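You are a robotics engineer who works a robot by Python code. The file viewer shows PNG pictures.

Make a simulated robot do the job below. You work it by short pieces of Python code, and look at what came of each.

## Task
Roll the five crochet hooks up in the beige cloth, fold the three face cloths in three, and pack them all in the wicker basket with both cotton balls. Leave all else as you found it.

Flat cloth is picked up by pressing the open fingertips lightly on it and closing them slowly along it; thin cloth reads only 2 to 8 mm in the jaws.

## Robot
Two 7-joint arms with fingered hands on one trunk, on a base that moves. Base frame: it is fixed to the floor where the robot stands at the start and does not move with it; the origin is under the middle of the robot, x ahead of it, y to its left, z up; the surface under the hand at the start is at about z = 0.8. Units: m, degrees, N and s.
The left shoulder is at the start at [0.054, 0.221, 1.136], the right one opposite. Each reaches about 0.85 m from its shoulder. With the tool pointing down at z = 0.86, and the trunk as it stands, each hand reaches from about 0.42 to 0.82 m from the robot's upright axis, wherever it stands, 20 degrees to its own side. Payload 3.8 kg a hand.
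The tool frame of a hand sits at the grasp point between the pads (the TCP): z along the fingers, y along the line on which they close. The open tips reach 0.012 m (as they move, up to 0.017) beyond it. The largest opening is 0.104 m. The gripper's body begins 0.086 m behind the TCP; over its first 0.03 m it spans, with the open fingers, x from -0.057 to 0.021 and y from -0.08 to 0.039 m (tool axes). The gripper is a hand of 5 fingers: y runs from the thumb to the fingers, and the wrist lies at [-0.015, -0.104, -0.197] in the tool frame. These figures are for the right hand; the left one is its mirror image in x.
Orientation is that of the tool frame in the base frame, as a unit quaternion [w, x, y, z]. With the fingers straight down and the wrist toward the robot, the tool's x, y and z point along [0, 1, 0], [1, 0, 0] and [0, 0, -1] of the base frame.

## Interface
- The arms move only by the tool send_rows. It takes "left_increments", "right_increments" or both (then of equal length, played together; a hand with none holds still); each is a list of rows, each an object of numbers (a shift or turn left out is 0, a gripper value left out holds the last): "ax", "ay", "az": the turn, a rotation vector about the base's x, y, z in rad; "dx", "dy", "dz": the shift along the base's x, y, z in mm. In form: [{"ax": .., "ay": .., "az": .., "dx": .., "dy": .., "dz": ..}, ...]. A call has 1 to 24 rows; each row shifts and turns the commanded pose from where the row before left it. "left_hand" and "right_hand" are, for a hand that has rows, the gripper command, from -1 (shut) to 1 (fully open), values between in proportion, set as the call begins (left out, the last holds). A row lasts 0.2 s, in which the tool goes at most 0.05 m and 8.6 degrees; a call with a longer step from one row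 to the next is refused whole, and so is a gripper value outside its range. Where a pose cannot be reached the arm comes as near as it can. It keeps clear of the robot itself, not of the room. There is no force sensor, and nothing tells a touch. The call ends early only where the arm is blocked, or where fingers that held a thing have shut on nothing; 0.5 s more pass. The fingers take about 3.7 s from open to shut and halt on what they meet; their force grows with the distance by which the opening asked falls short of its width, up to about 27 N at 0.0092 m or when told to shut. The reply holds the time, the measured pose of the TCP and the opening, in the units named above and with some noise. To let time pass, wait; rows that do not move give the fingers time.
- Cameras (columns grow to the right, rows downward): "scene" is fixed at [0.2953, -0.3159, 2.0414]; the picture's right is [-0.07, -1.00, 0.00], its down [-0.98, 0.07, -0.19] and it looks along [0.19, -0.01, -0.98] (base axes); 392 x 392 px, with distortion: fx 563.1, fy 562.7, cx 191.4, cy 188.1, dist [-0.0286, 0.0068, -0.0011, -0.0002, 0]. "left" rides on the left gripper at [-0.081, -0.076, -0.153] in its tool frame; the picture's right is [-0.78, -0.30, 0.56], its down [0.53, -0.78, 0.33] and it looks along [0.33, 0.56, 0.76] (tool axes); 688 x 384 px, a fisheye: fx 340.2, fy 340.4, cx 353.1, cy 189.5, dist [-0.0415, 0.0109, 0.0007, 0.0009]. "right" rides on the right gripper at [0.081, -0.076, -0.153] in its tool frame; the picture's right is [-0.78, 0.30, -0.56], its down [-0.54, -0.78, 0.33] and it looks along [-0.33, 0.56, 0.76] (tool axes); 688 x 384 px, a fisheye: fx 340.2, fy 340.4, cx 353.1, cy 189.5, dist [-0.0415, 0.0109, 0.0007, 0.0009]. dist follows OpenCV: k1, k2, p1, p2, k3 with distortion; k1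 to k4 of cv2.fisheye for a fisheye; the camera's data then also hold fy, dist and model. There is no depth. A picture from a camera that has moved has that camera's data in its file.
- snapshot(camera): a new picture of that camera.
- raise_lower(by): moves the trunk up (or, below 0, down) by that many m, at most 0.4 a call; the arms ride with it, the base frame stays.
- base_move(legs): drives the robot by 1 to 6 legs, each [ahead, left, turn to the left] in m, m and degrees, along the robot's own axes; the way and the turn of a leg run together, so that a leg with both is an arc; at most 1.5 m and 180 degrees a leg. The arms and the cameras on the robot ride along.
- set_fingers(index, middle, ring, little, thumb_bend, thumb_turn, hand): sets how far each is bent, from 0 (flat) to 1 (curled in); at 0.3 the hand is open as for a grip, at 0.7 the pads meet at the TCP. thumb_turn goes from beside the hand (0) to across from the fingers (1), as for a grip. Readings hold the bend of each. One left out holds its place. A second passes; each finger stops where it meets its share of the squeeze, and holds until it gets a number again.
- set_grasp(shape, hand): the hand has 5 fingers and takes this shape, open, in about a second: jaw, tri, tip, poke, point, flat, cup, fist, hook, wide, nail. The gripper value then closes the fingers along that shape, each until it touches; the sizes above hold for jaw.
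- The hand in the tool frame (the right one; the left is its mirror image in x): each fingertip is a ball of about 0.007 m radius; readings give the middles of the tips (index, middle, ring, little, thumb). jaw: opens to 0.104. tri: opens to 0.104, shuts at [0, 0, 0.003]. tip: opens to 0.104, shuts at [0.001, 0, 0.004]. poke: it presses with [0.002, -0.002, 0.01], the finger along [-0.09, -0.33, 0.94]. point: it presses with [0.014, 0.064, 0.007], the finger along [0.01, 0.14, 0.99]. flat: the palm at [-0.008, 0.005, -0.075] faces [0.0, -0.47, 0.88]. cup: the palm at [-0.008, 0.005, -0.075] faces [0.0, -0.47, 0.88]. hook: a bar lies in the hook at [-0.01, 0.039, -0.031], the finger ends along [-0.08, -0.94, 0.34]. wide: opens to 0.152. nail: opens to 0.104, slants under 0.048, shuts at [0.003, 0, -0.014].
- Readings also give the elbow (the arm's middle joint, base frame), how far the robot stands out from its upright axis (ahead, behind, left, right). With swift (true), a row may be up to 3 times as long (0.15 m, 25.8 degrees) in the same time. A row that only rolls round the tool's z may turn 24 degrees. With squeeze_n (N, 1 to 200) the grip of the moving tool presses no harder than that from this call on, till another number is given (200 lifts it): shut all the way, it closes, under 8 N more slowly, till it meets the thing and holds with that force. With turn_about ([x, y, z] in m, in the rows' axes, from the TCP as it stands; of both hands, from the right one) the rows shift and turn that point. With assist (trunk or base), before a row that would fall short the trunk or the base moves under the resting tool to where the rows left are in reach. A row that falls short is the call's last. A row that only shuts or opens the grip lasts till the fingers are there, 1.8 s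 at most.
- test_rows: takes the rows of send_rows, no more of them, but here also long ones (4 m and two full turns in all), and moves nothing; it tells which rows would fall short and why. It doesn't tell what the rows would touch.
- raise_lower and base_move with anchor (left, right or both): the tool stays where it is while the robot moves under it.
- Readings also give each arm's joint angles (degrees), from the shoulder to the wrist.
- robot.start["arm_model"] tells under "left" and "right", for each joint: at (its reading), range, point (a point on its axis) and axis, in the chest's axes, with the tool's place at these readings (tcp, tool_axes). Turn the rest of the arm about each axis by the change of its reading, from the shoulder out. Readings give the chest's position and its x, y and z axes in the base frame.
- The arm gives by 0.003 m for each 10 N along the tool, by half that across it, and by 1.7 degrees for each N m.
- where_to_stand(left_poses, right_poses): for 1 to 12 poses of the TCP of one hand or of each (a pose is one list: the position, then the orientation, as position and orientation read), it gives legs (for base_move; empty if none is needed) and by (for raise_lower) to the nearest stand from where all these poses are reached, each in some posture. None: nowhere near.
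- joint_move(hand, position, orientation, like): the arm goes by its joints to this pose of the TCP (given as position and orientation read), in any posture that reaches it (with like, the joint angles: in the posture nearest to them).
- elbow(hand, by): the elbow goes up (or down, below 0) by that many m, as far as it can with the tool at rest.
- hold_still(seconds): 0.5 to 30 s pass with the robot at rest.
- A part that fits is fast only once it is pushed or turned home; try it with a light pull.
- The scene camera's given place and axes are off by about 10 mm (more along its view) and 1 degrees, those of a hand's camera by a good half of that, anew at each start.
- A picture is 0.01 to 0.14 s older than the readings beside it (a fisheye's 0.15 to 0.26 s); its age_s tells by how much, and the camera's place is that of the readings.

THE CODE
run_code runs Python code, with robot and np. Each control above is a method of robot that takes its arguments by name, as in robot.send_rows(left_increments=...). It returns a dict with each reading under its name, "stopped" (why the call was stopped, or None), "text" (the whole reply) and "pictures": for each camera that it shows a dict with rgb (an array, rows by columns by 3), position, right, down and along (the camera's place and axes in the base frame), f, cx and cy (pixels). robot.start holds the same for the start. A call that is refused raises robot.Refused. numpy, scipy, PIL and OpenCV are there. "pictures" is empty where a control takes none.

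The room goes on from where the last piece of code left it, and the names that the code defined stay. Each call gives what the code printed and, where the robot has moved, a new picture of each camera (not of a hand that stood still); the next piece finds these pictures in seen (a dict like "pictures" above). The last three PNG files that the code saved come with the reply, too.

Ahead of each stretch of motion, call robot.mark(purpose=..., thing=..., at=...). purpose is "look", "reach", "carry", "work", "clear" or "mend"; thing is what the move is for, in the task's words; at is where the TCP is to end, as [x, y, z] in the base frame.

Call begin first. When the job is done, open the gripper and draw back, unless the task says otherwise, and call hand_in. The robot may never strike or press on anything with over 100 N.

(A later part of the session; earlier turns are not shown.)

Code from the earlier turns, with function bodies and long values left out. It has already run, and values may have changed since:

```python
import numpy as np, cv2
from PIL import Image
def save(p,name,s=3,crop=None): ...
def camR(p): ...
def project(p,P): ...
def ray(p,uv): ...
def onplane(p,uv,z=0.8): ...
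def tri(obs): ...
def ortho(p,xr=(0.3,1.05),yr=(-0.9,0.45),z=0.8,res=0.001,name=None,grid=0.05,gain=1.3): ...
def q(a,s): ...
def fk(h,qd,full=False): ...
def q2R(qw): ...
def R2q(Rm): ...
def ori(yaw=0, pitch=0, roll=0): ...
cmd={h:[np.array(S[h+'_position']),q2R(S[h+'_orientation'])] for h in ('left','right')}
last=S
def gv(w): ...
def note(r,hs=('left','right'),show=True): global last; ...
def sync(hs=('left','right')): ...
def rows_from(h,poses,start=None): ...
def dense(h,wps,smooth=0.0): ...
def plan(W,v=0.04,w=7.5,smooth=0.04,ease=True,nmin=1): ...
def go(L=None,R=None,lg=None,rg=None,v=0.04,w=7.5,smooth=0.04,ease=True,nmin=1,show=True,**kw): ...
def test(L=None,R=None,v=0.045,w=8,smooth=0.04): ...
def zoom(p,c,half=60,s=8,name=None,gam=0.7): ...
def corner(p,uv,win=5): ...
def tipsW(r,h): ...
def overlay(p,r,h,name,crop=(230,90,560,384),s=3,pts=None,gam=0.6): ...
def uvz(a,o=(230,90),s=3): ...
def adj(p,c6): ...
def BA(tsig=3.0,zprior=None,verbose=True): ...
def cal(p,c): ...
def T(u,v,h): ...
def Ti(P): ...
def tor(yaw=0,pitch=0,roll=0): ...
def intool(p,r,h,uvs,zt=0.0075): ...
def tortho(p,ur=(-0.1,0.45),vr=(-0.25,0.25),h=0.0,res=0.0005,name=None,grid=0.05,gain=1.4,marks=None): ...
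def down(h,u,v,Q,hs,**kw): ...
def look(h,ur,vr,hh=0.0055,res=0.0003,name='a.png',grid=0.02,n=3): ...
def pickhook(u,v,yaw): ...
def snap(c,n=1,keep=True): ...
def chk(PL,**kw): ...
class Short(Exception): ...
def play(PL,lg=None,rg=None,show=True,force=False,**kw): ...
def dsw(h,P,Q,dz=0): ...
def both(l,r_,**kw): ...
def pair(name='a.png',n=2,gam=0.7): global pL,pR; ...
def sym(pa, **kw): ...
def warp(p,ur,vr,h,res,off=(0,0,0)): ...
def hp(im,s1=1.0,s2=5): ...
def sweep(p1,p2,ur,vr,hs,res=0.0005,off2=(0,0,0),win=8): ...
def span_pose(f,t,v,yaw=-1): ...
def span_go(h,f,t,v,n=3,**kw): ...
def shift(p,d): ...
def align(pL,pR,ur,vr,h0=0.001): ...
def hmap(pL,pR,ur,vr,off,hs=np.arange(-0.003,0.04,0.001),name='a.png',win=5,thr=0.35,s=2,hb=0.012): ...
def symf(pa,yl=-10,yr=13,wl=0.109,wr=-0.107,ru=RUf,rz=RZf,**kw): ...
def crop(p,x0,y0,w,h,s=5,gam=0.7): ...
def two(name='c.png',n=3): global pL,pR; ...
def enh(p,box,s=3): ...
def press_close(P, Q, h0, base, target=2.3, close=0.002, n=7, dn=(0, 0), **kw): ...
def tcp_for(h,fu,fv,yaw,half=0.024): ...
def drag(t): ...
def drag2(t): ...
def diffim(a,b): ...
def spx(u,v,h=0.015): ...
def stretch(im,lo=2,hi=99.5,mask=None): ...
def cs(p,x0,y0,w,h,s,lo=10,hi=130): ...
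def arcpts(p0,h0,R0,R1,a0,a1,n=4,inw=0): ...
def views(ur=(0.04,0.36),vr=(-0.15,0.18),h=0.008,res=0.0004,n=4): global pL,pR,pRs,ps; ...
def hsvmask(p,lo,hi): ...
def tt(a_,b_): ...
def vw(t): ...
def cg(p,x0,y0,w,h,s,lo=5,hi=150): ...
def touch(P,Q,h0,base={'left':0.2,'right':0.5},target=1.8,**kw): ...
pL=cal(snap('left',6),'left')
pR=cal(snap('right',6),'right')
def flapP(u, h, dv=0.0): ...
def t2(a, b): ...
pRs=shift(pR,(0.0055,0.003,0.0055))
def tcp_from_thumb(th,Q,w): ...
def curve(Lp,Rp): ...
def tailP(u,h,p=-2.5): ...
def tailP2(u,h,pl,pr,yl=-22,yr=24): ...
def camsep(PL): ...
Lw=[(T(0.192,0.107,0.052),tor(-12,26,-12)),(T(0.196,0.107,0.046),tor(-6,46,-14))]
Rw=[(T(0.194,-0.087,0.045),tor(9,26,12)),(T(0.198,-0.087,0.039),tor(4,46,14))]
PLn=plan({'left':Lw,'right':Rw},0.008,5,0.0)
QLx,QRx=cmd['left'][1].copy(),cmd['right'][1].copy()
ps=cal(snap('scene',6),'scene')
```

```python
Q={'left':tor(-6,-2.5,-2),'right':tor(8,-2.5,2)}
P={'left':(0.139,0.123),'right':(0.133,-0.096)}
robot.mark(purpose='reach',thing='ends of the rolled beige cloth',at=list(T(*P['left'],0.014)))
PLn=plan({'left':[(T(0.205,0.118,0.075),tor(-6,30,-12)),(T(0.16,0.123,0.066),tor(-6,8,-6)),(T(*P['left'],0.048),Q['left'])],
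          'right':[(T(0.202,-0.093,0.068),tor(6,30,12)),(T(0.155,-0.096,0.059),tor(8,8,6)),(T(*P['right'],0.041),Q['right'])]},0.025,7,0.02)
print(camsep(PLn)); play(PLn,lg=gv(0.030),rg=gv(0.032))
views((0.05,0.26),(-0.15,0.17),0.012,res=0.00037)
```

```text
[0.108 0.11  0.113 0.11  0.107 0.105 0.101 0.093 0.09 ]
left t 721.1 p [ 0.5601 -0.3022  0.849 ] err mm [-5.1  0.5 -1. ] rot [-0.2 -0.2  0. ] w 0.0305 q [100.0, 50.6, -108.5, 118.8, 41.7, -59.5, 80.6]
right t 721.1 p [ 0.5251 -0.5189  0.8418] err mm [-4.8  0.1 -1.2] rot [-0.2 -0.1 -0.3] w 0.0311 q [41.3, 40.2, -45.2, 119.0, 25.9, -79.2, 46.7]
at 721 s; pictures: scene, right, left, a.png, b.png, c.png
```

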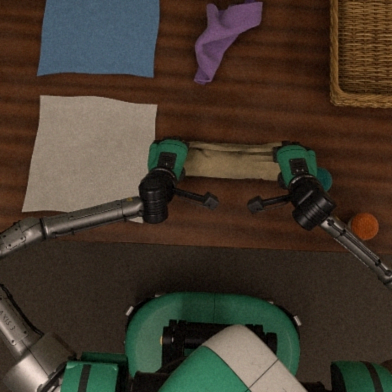

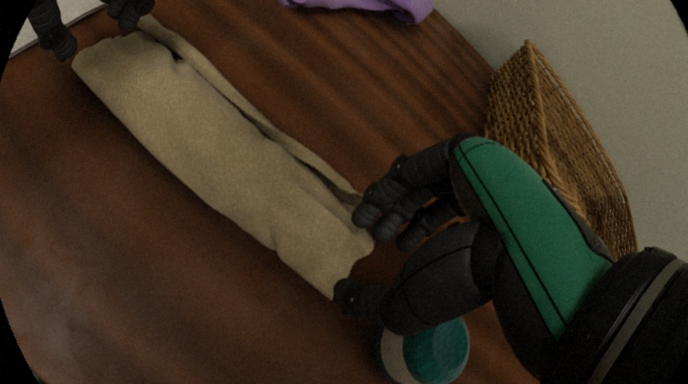

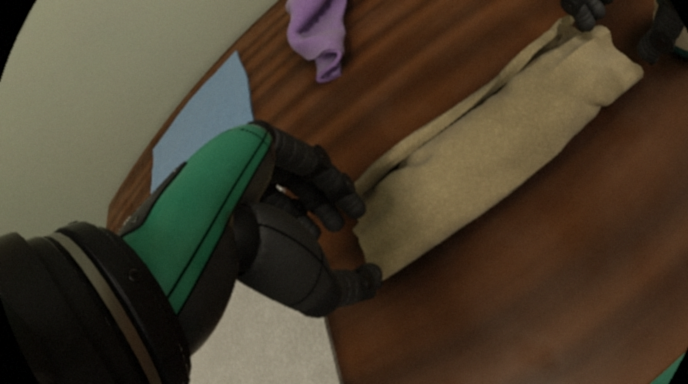

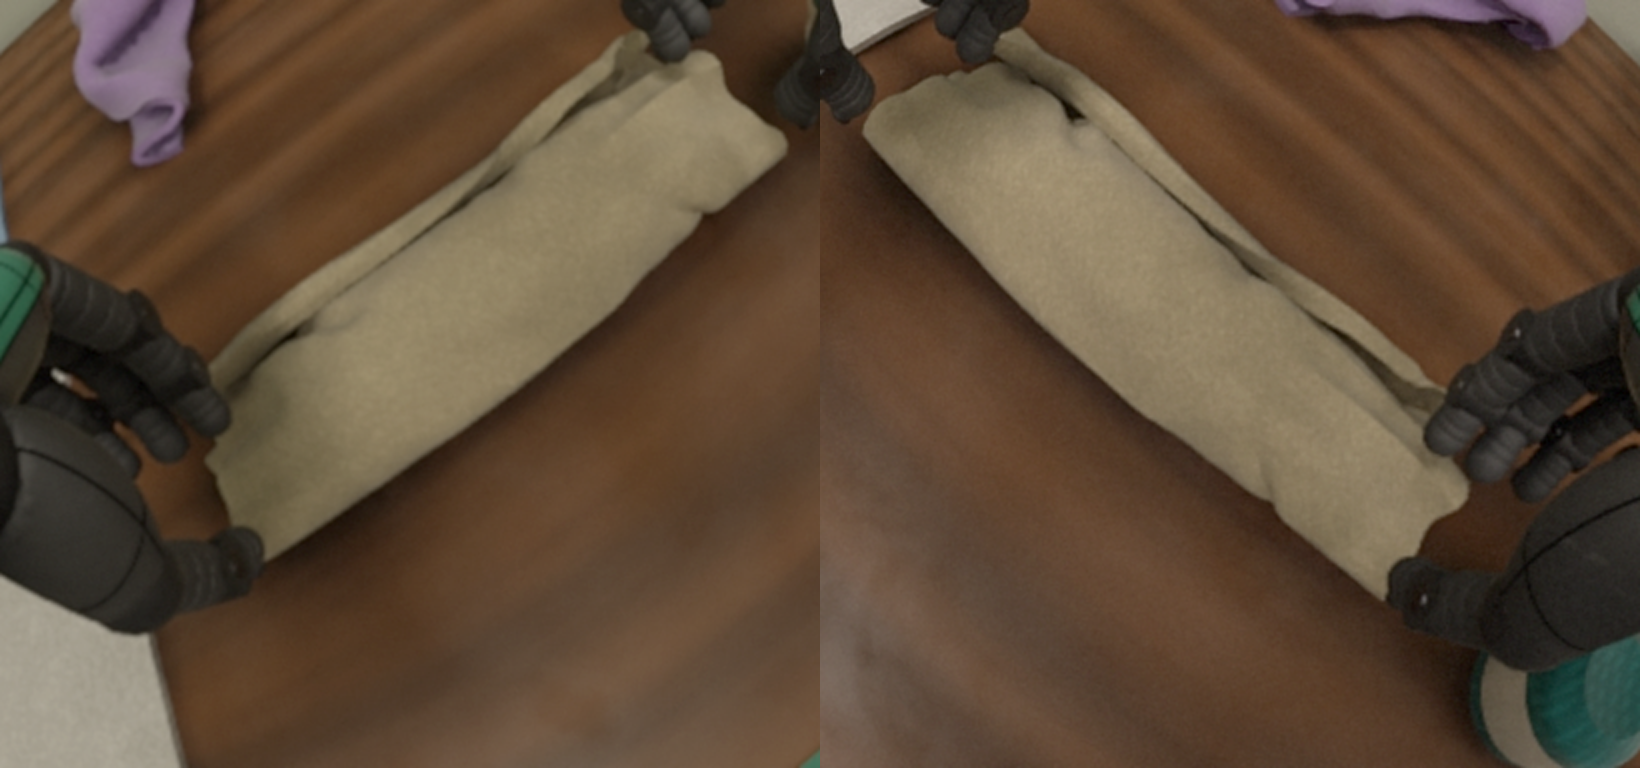

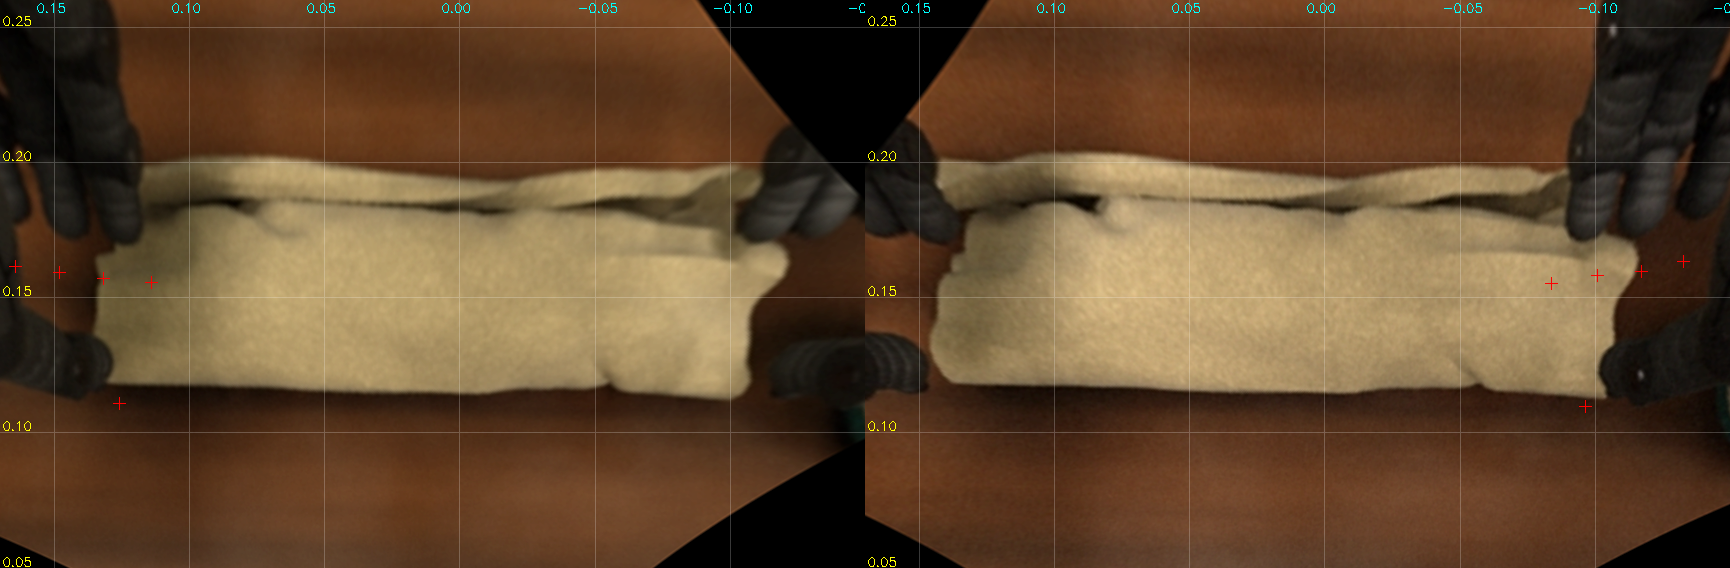

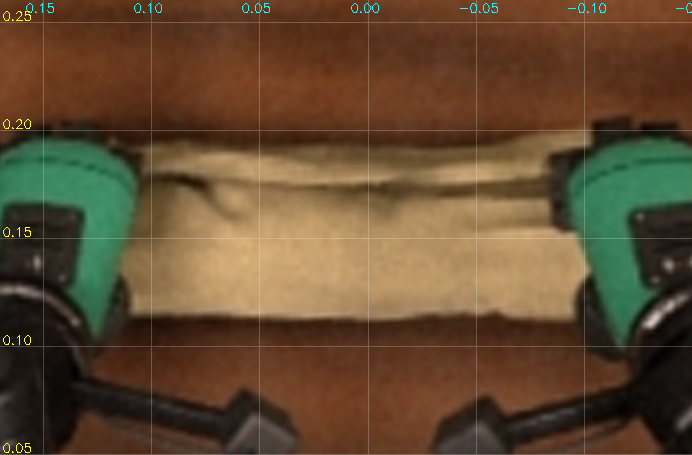

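```python
sync()
Q={'left':tor(-6,-4,-2),'right':tor(8,-4,2)}
P={'left':(0.137,0.1225),'right':(0.130,-0.095)}
go(L=[(T(*P['left'],0.020),Q['left'])],R=[(T(*P['right'],0.013),Q['right'])],nmin=4,show=True)
press_close(P,Q,{'left':0.0135,'right':0.0062},{'left':0.0,'right':0.0},target=2.2,close=0.003)
views((0.05,0.26),(-0.15,0.17),0.012,res=0.00037)
```

```text
left t 722.4 p [ 0.5629 -0.3031  0.8218] err mm [-0.3 -0.1 -0.2] rot [ 0.2  0.1 -0.1] w 0.0305 q [96.1, 49.5, -109.3, 116.9, 35.8, -57.8, 83.1]
right t 722.4 p [ 0.5268 -0.517   0.8144] err mm [-0.3  0.6 -0.6] rot [0.  0.2 0.4] w 0.0311 q [38.3, 40.4, -46.5, 117.3, 22.4, -73.9, 47.0]
press {'left': np.float64(0.9), 'right': np.float64(0.3)} {'left': 0.0135, 'right': 0.0062}
press {'left': np.float64(1.8), 'right': np.float64(2.5)} {'left': np.float64(0.0122), 'right': 0.0032}
left t 726.8 p [ 0.5637 -0.3034  0.8158] err mm [ 0.5 -0.4  2. ] rot [ 0.1 -0.1 -0.2] w 0.0005 q [95.1, 49.2, -109.3, 116.3, 34.5, -57.4, 83.6]
right t 726.8 p [ 0.5272 -0.5177  0.8077] err mm [ 0.1 -0.1  2.2] rot [ 0.1 -0.1  0.4] w 0.003 q [37.6, 40.4, -46.8, 116.7, 21.6, -72.7, 47.1]
left [[-0.0056, 0.0085, 0.0041], [0.0107, 0.0038, 0.0038], [0.028, 0.0013, -0.0006], [0.0418, 0.0023, -0.0118], [-0.0005, -0.0092, 0.0026]]
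right [[0.0066, 0.0077, 0.0046], [-0.0098, 0.0086, 0.0024], [-0.0287, 0.0024, -0.0002], [-0.0415, 0.0049, -0.0121], [0.0, -0.0101, 0.0031]]
at 727 s; pictures: scene, right, left, a.png, b.png, c.png
```

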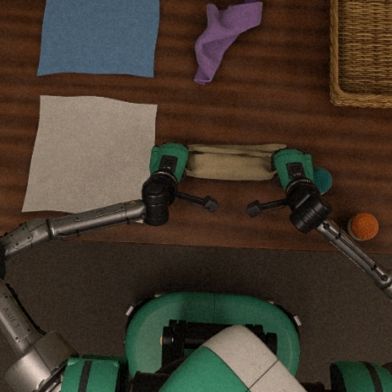

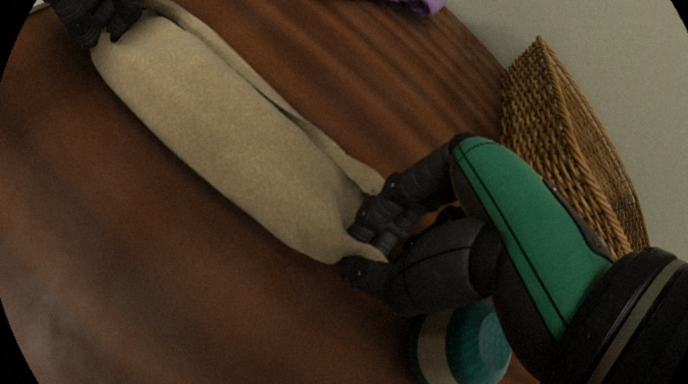

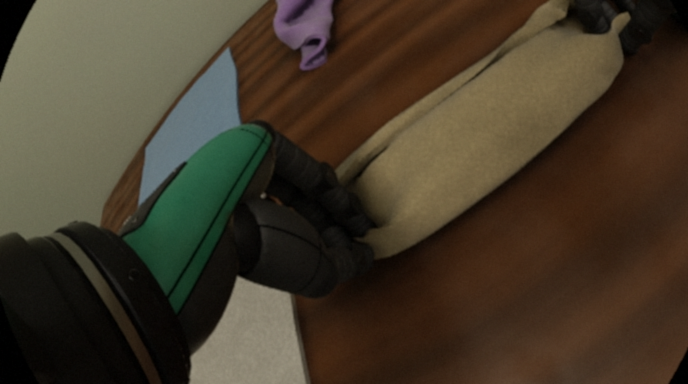

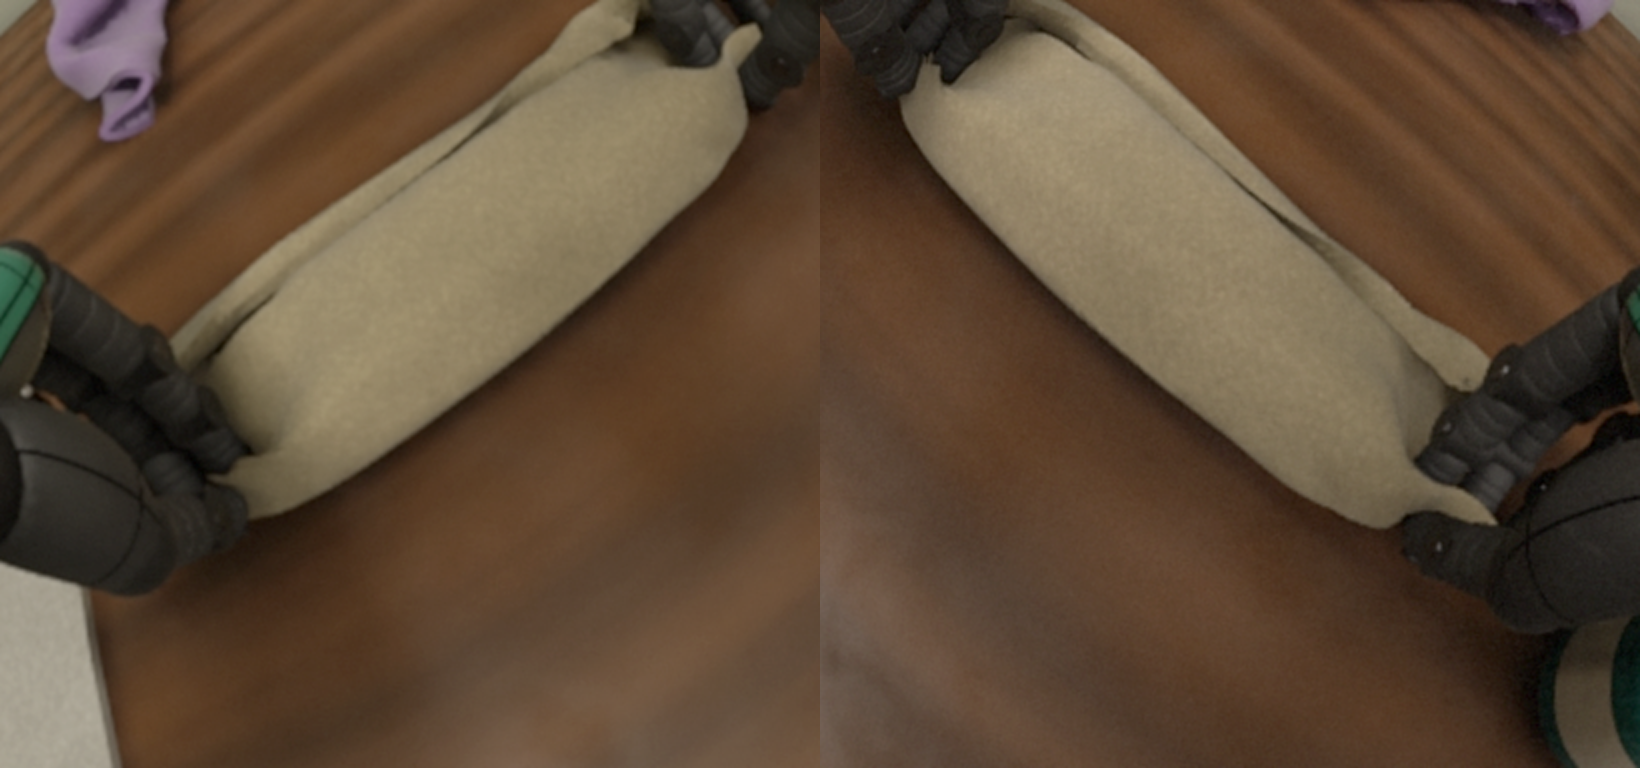

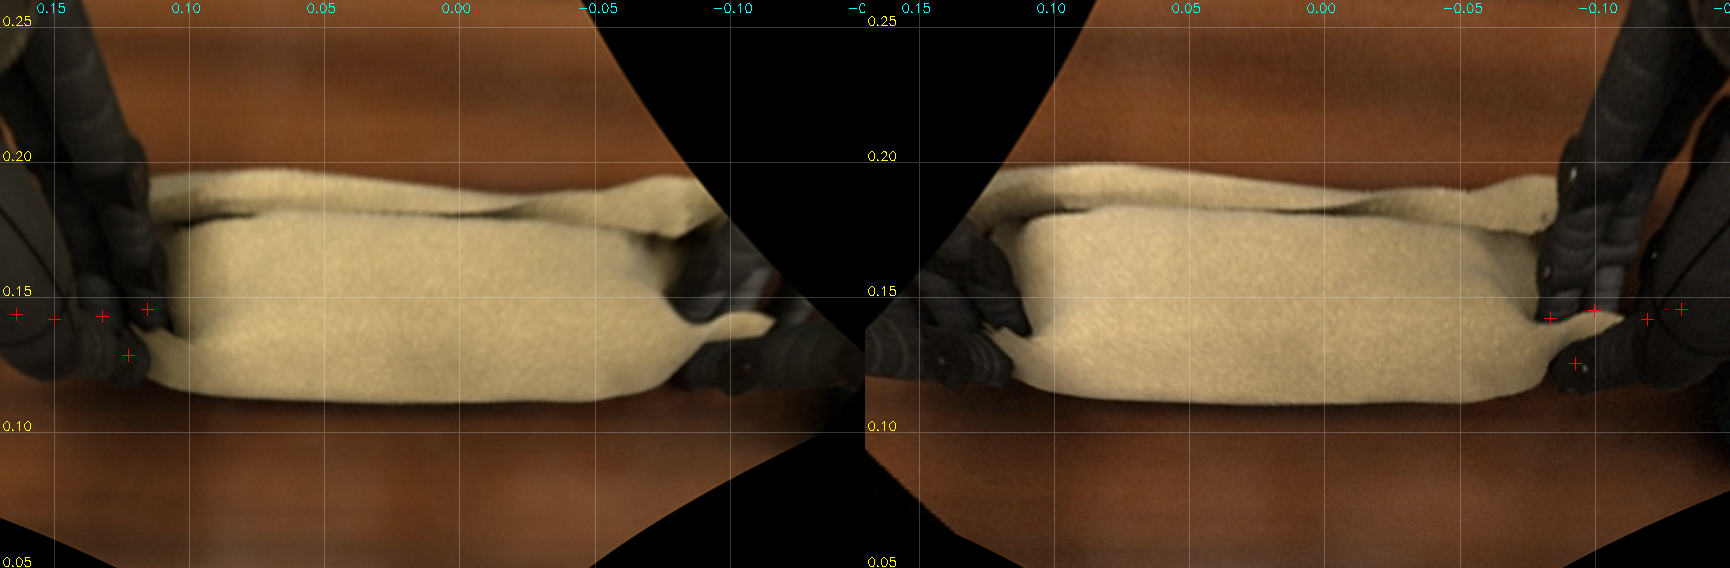

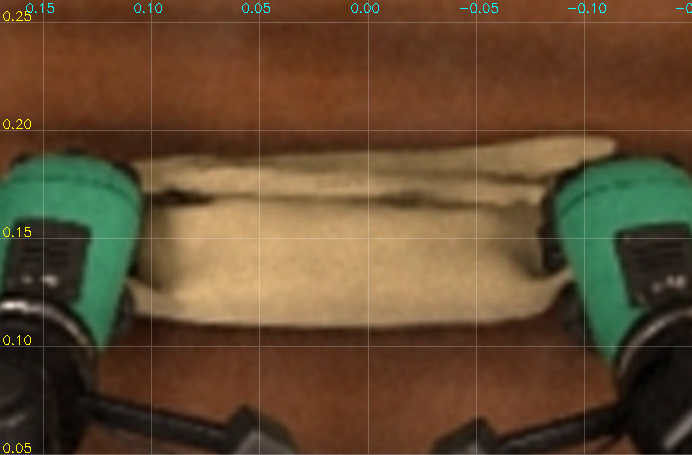

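```python
def rollP(u,h,inw=0.004,p=-4):
    return (T(u+0.002,0.1225-inw,h+0.008),tor(-6,p,-2)),(T(u-0.005,-0.095+inw,h+0.000),tor(8,p,2))
robot.mark(purpose='work',thing='rolled beige cloth: tuck the end under',at=list(T(0.135,0.118,0.07)))
W=[rollP(0.137,0.02,0.002),rollP(0.139,0.06,0.004)]
go(L=[w[0] for w in W],R=[w[1] for w in W],v=0.007)
print(last['left_fingertips'],last['right_fingertips'])
views((0.05,0.26),(-0.15,0.17),0.03,res=0.00037)
```

```text
left t 729.2 p [ 0.5666 -0.3073  0.8699] err mm [-0.   0.2 -0.1] rot [ 0.1  0.2 -0.1] w 0.0035 q [100.8, 50.2, -106.3, 118.7, 43.3, -60.9, 79.1]
right t 729.2 p [ 0.5319 -0.5142  0.8616] err mm [ 0.3 -0.1 -0.4] rot [0.  0.  0.2] w 0.0024 q [42.8, 38.9, -44.1, 119.3, 26.3, -80.6, 45.7]
[[-0.0057, 0.0086, 0.003], [0.0108, 0.0091, 0.004], [0.028, 0.0089, 0.0002], [0.0416, 0.012, -0.0126], [-0.0005, -0.0092, 0.0026]] [[0.0066, 0.0077, 0.0046], [-0.0098, 0.0086, 0.0024], [-0.0287, 0.0024, -0.0002], [-0.0415, 0.0049, -0.0121], [0.0, -0.0101, 0.0031]]
at 730 s; pictures: scene, right, left, a.png, b.png, c.png
```

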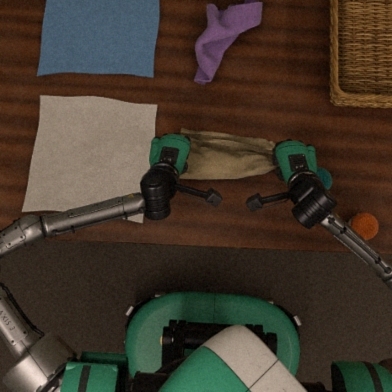

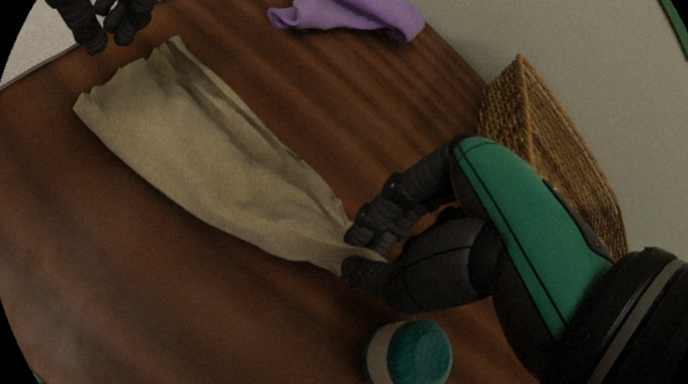

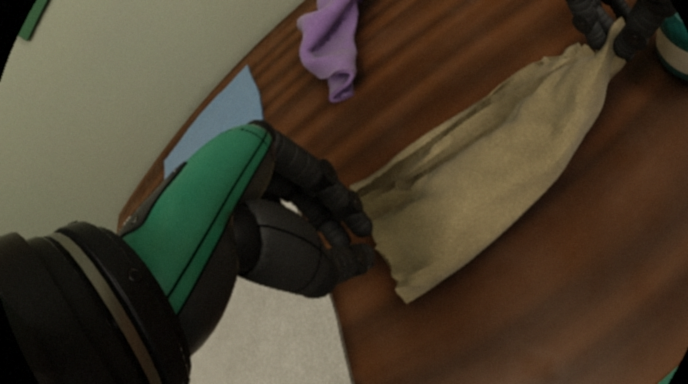

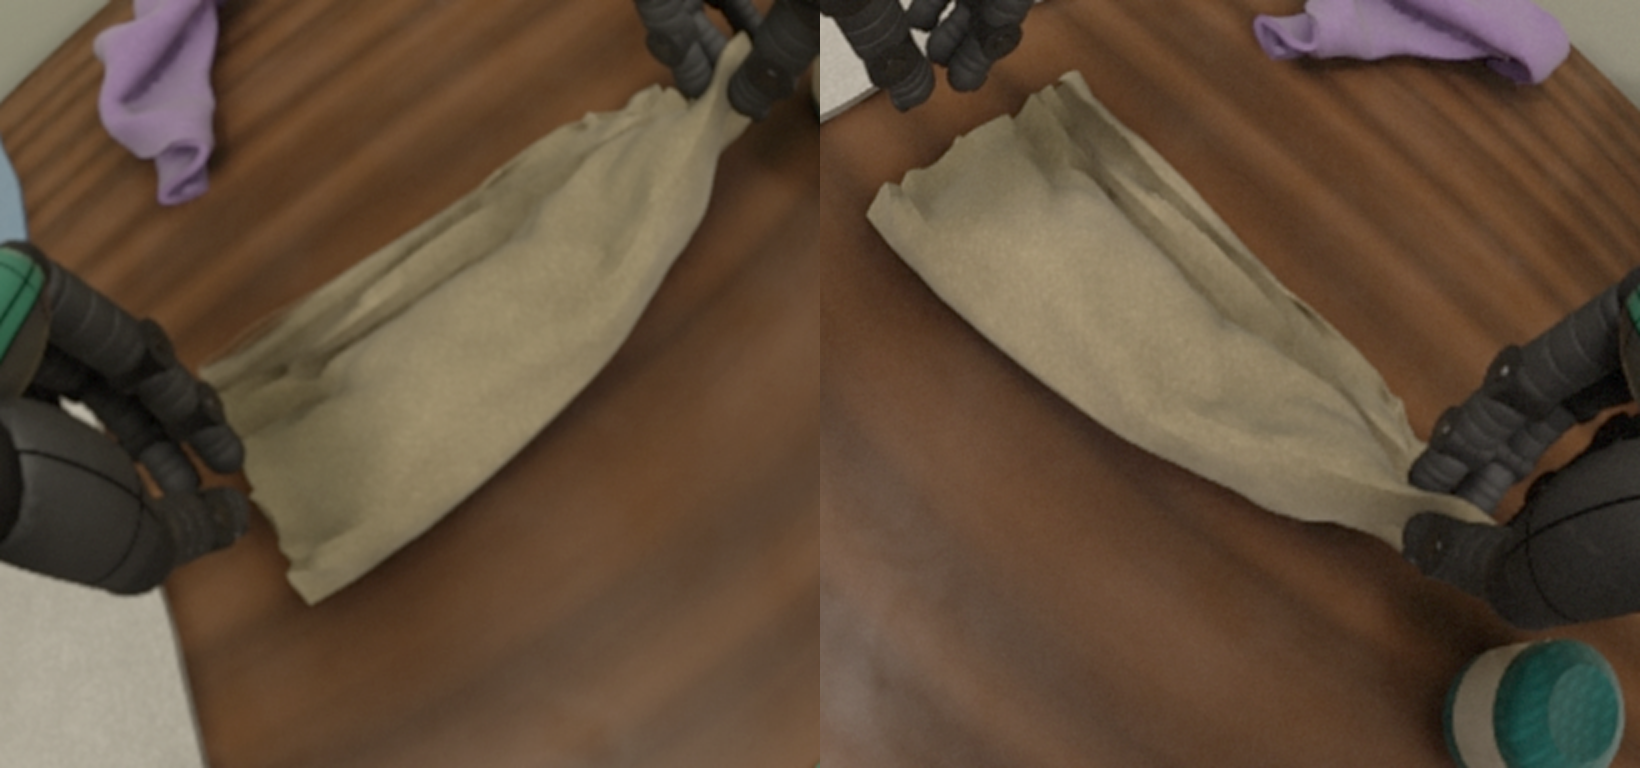

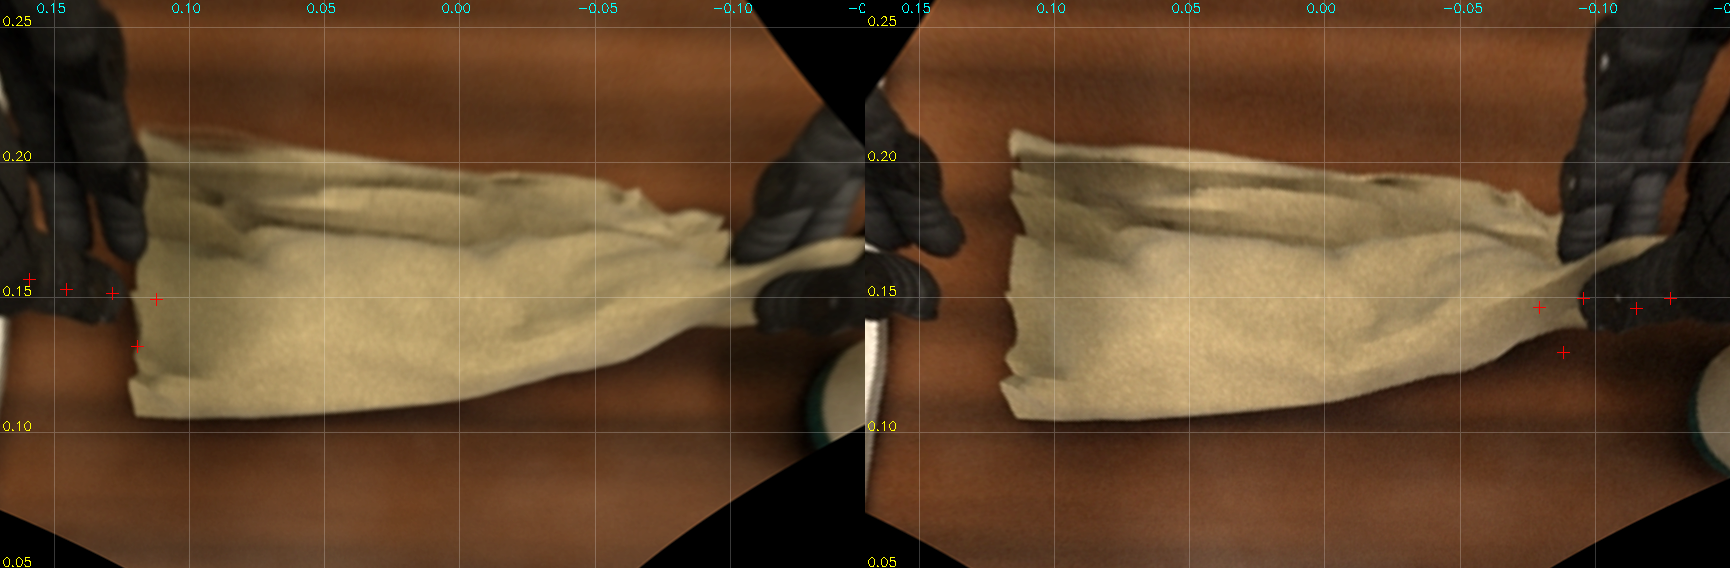

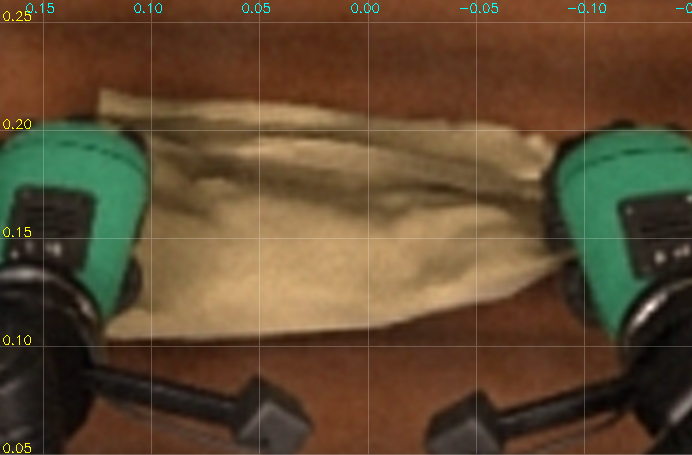

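```python
import inspect
views((0.0,0.32),(-0.17,0.2),0.01,0.0005)
print(last['left_fingertips'],last['right_fingertips'],last['left_gripper_width'],last['right_gripper_width'])
Image.fromarray(np.hstack([pL['rgb'],pR['rgb']])).save('b.png')
```

```text
[[-0.0057, 0.0086, 0.003], [0.0108, 0.0091, 0.004], [0.028, 0.0089, 0.0002], [0.0416, 0.012, -0.0126], [-0.0005, -0.0092, 0.0026]] [[0.0066, 0.0077, 0.0046], [-0.0098, 0.0086, 0.0024], [-0.0287, 0.0024, -0.0002], [-0.0415, 0.0049, -0.0121], [0.0, -0.0101, 0.0031]] 0.0035 0.0024
at 730 s; pictures: a.png, c.png, b.png
```

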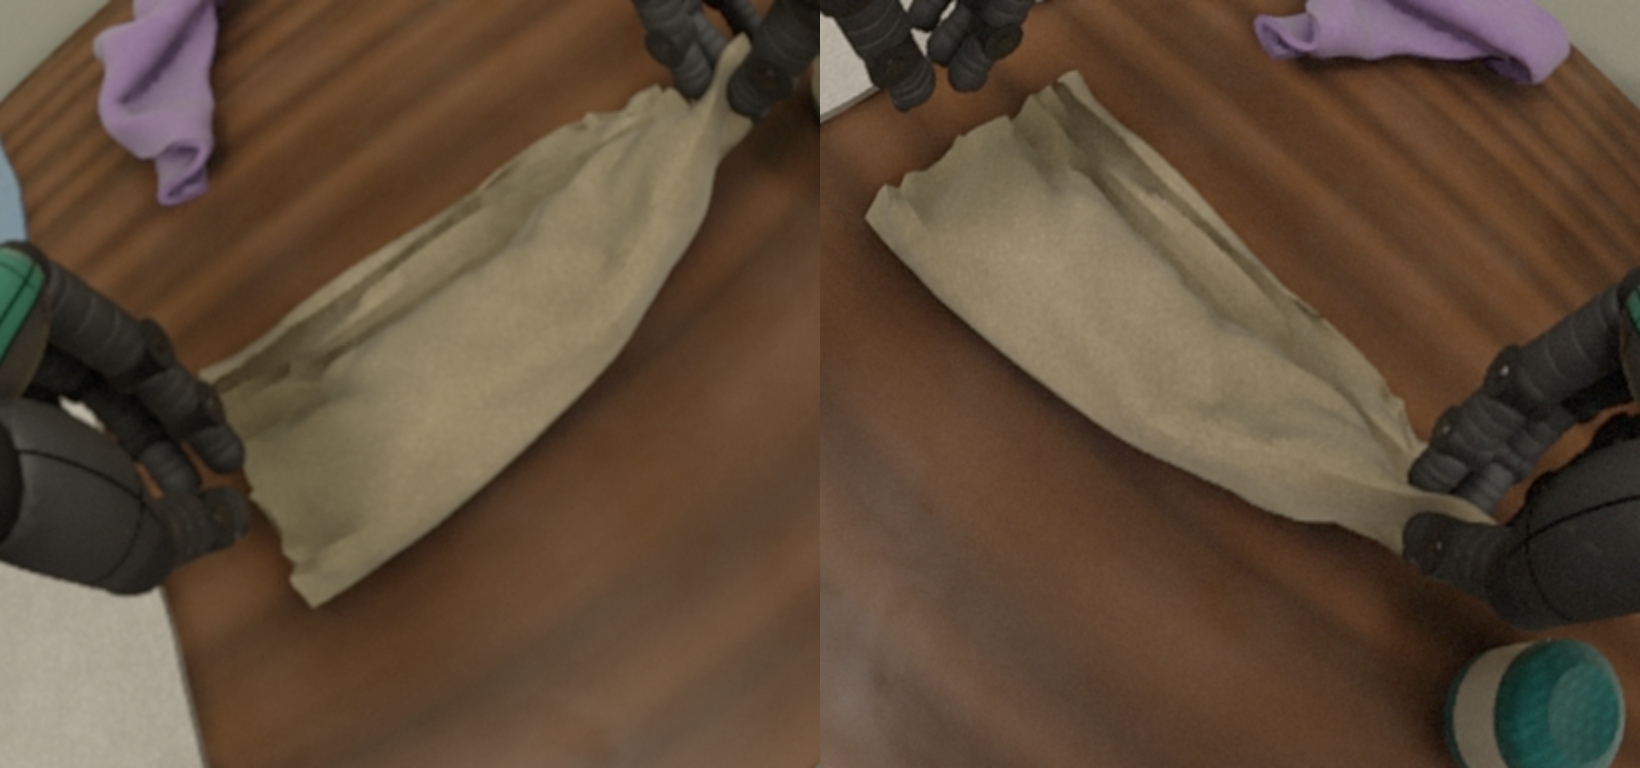

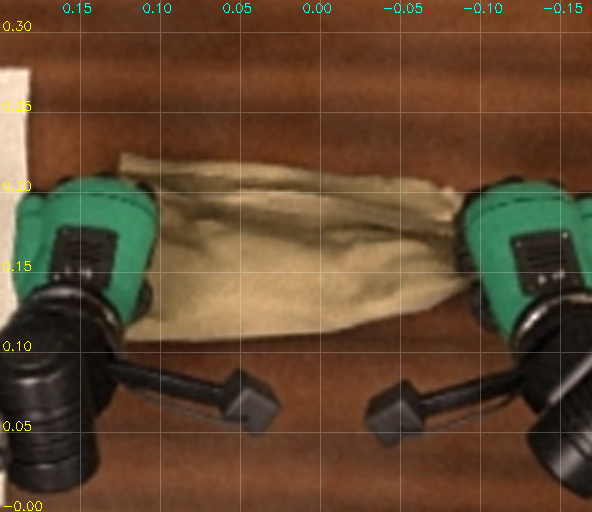

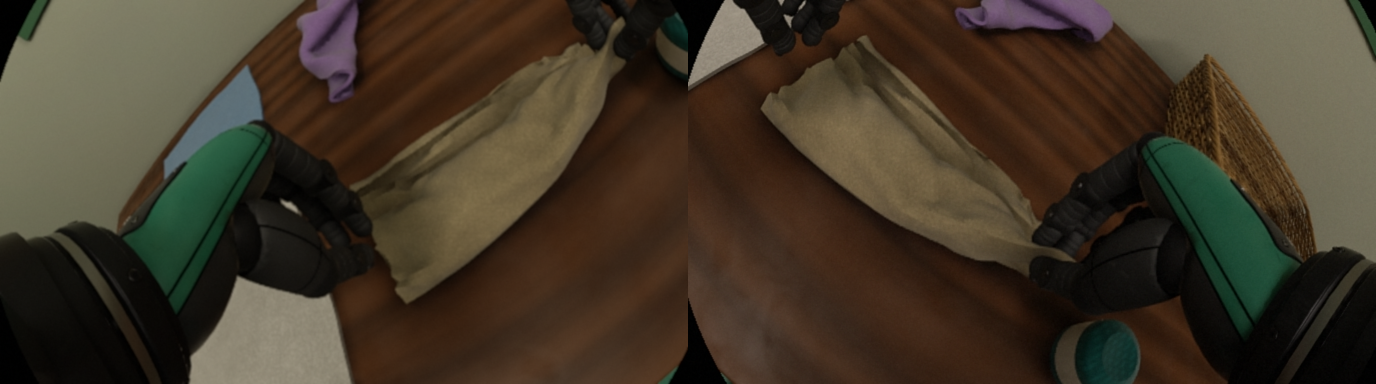

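```python
for a,b in [((313,605),(868,217)),((300,385),(1070,180)),((200,375),(1075,72)),((292,577),(884,187)),((252,490),(962,137))]:
    print(a,b,t2(a,b))
i2=tortho(pL,(0.07,0.25),(0.0,0.16),0.008,0.00022,None,0.02,gain=1.9)
i3=tortho(pRs,(0.07,0.25),(0.0,0.16),0.008,0.00022,None,0.02,gain=1.9)
Image.fromarray(np.hstack([i2,i3])).save('b.png')
print([np.round(Ti(x),3) for x in tipsW(last,'left')])
```

```text
(313, 605) (868, 217) (array([0.1114, 0.1245, 0.0128]), np.float64(0.1))
(300, 385) (1070, 180) (array([ 0.2   ,  0.0929, -0.0088]), np.float64(2.6))
(200, 375) (1075, 72) (array([0.2186, 0.1214, 0.0199]), np.float64(0.9))
(292, 577) (884, 187) (array([0.1194, 0.1227, 0.0244]), np.float64(0.2))
(252, 490) (962, 137) (array([0.1577, 0.1227, 0.0212]), np.float64(0.2))
[array([0.149, 0.112, 0.066]), array([0.151, 0.128, 0.064]), array([0.153, 0.146, 0.067]), array([0.157, 0.159, 0.08 ]), array([0.132, 0.119, 0.065])]
at 730 s; pictures: b.png
```

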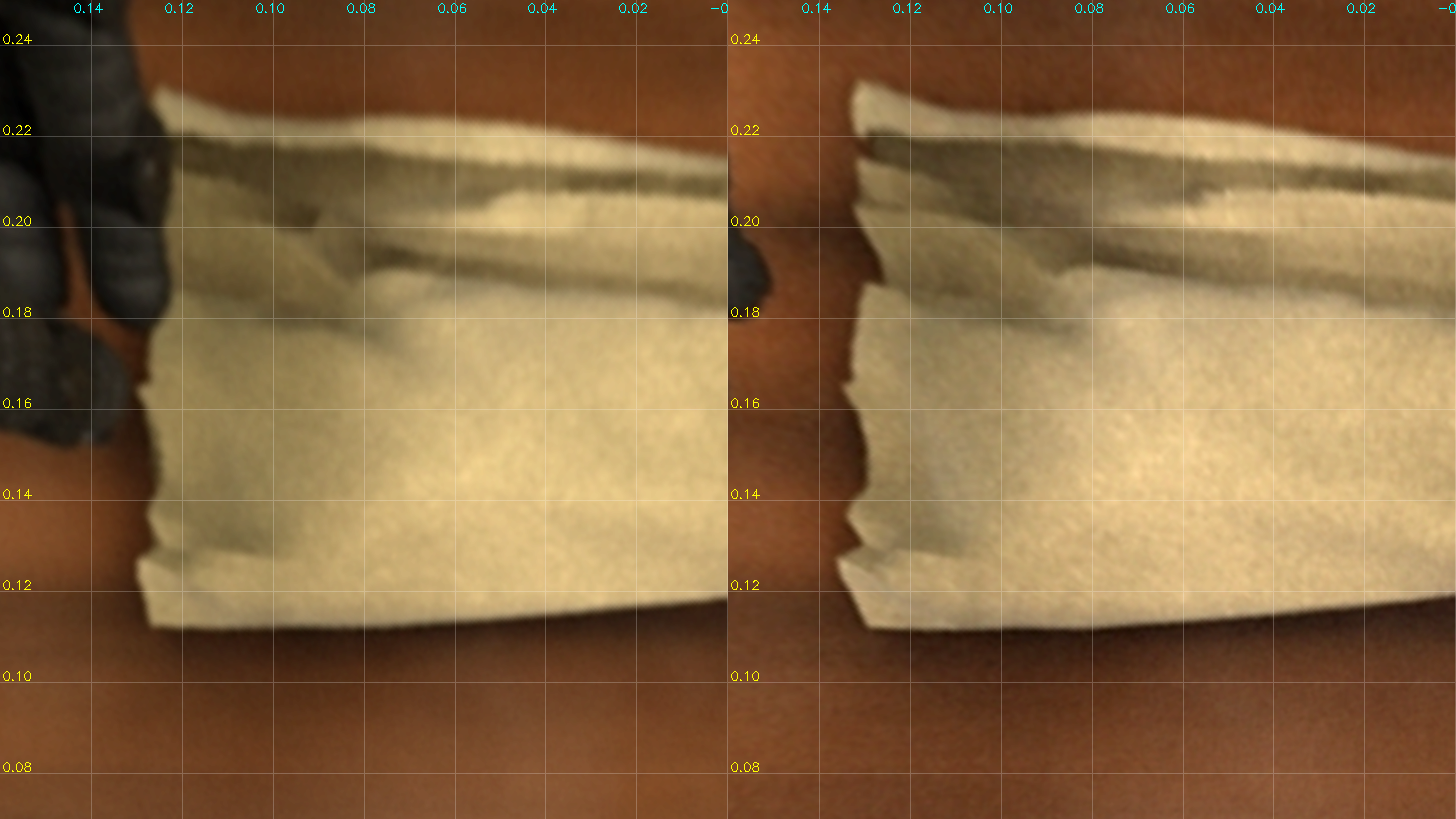

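```python
robot.mark(purpose='mend',thing='beige cloth roll, left end that slipped',at=T(0.133,0.107,0.035).tolist())
QL=tor(-6,-4,-2); QR=tor(8,-4,2)
go(L=[(T(0.133,0.107,0.042),QL)],R=[(T(0.134,-0.097,0.018),QR)],lg=gv(0.052),v=0.01,nmin=8)
views((0.06,0.26),(-0.15,0.17),0.012,0.0004)
print([np.round(Ti(x),3) for x in tipsW(last,'left')])
```

```text
left t 731.8 p [ 0.5569 -0.3185  0.8438] err mm [-0.2 -0.7 -0.2] rot [ 0.3  0.2 -0.1] w 0.051 q [99.0, 47.5, -108.8, 118.4, 39.0, -60.7, 83.8]
right t 731.8 p [ 0.5308 -0.5199  0.8202] err mm [0.  0.2 0.2] rot [0.  0.2 0.4] w 0.0024 q [39.2, 40.4, -46.3, 116.9, 23.4, -74.1, 46.5]
[array([0.164, 0.095, 0.041]), array([0.167, 0.114, 0.039]), array([0.168, 0.13 , 0.043]), array([0.172, 0.146, 0.054]), array([0.099, 0.11 , 0.037])]
at 732 s; pictures: scene, right, left, a.png, b.png, c.png
```

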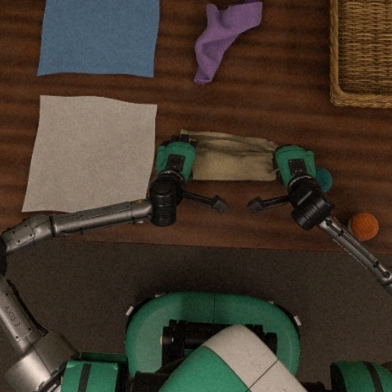

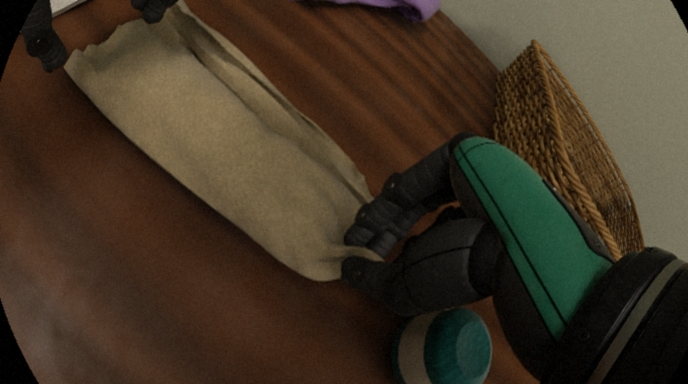

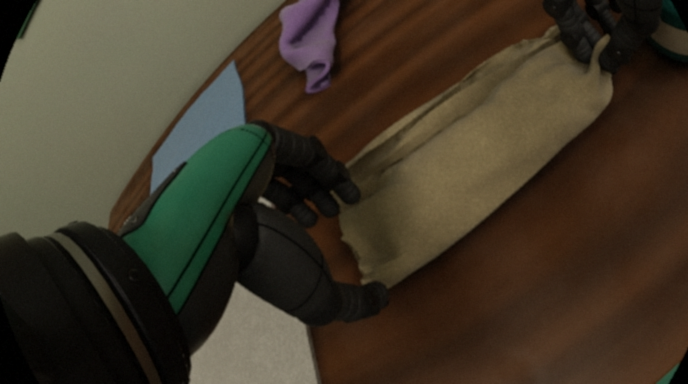

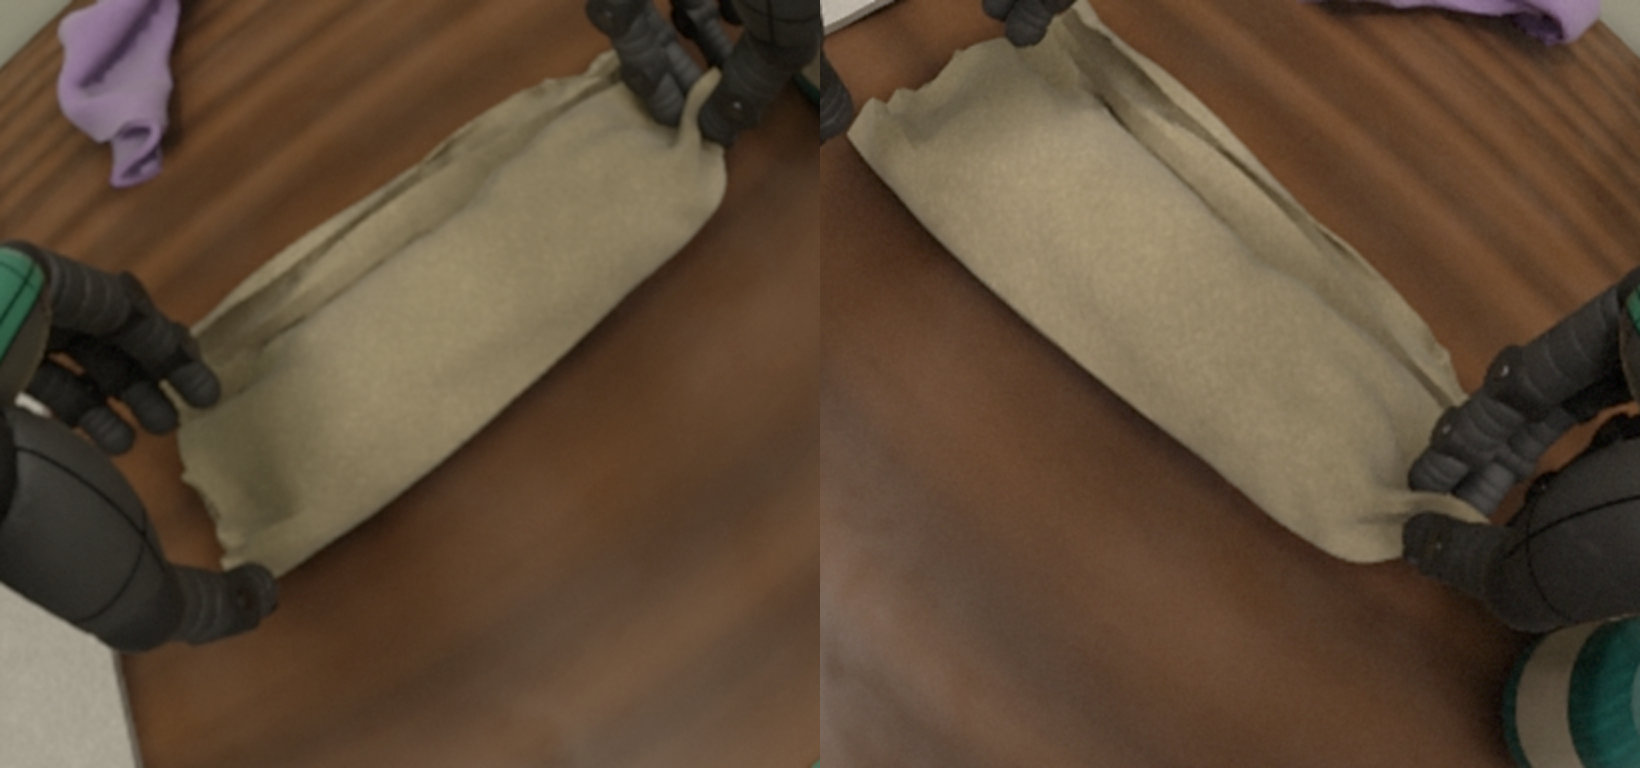

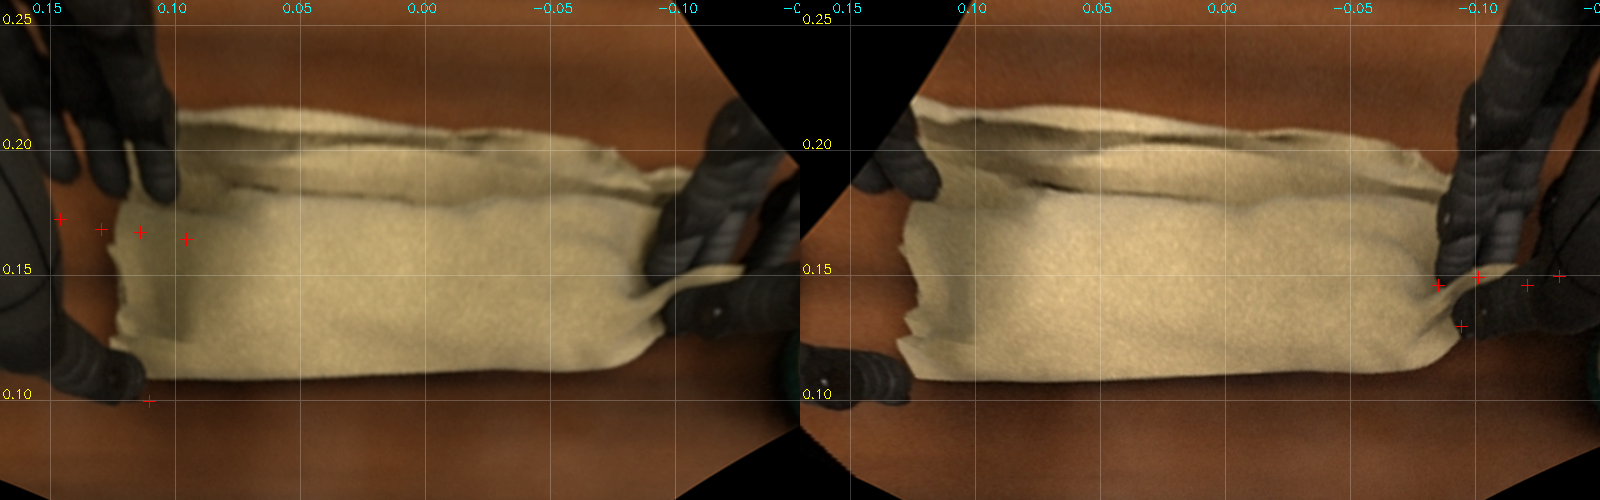

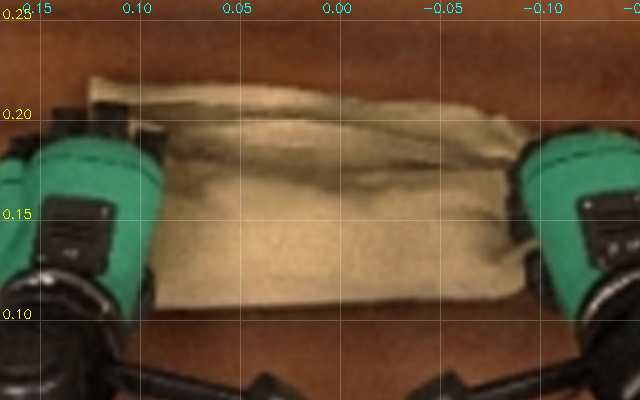

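```python
QL=tor(-3,-4,-2)
robot.mark(purpose='mend',thing='beige cloth roll, left end',at=T(0.133,0.109,0.012).tolist())
go(L=[(T(0.133,0.109,0.022),QL)],v=0.012,show=False)
print('free',(last['left_position'][2]-cmd['left'][0][2])*1000)
press_close({'left':(0.133,0.109)},{'left':QL},{'left':0.0135},{'left':0.0},target=2.3,close=0.002,n=10)
views((0.06,0.26),(-0.15,0.17),0.012,0.0004)
```

```text
free 0.29999999999996696
press {'left': np.float64(0.7)} {'left': 0.0135}
press {'left': np.float64(2.1)} {'left': np.float64(0.0119)}
left t 738.6 p [ 0.5569 -0.3165  0.8163] err mm [-0.5 -0.7  2.6] rot [ 0.1  0.1 -0.2] w 0.0 q [95.0, 46.0, -109.2, 116.4, 34.1, -61.6, 88.3]
left [[-0.0069, 0.0081, 0.004], [0.0113, 0.0012, 0.0041], [0.0273, -0.0008, -0.0001], [0.0431, 0.0018, -0.0124], [-0.0008, -0.0073, 0.0019]]
at 740 s; pictures: scene, left, a.png, b.png, c.png
```

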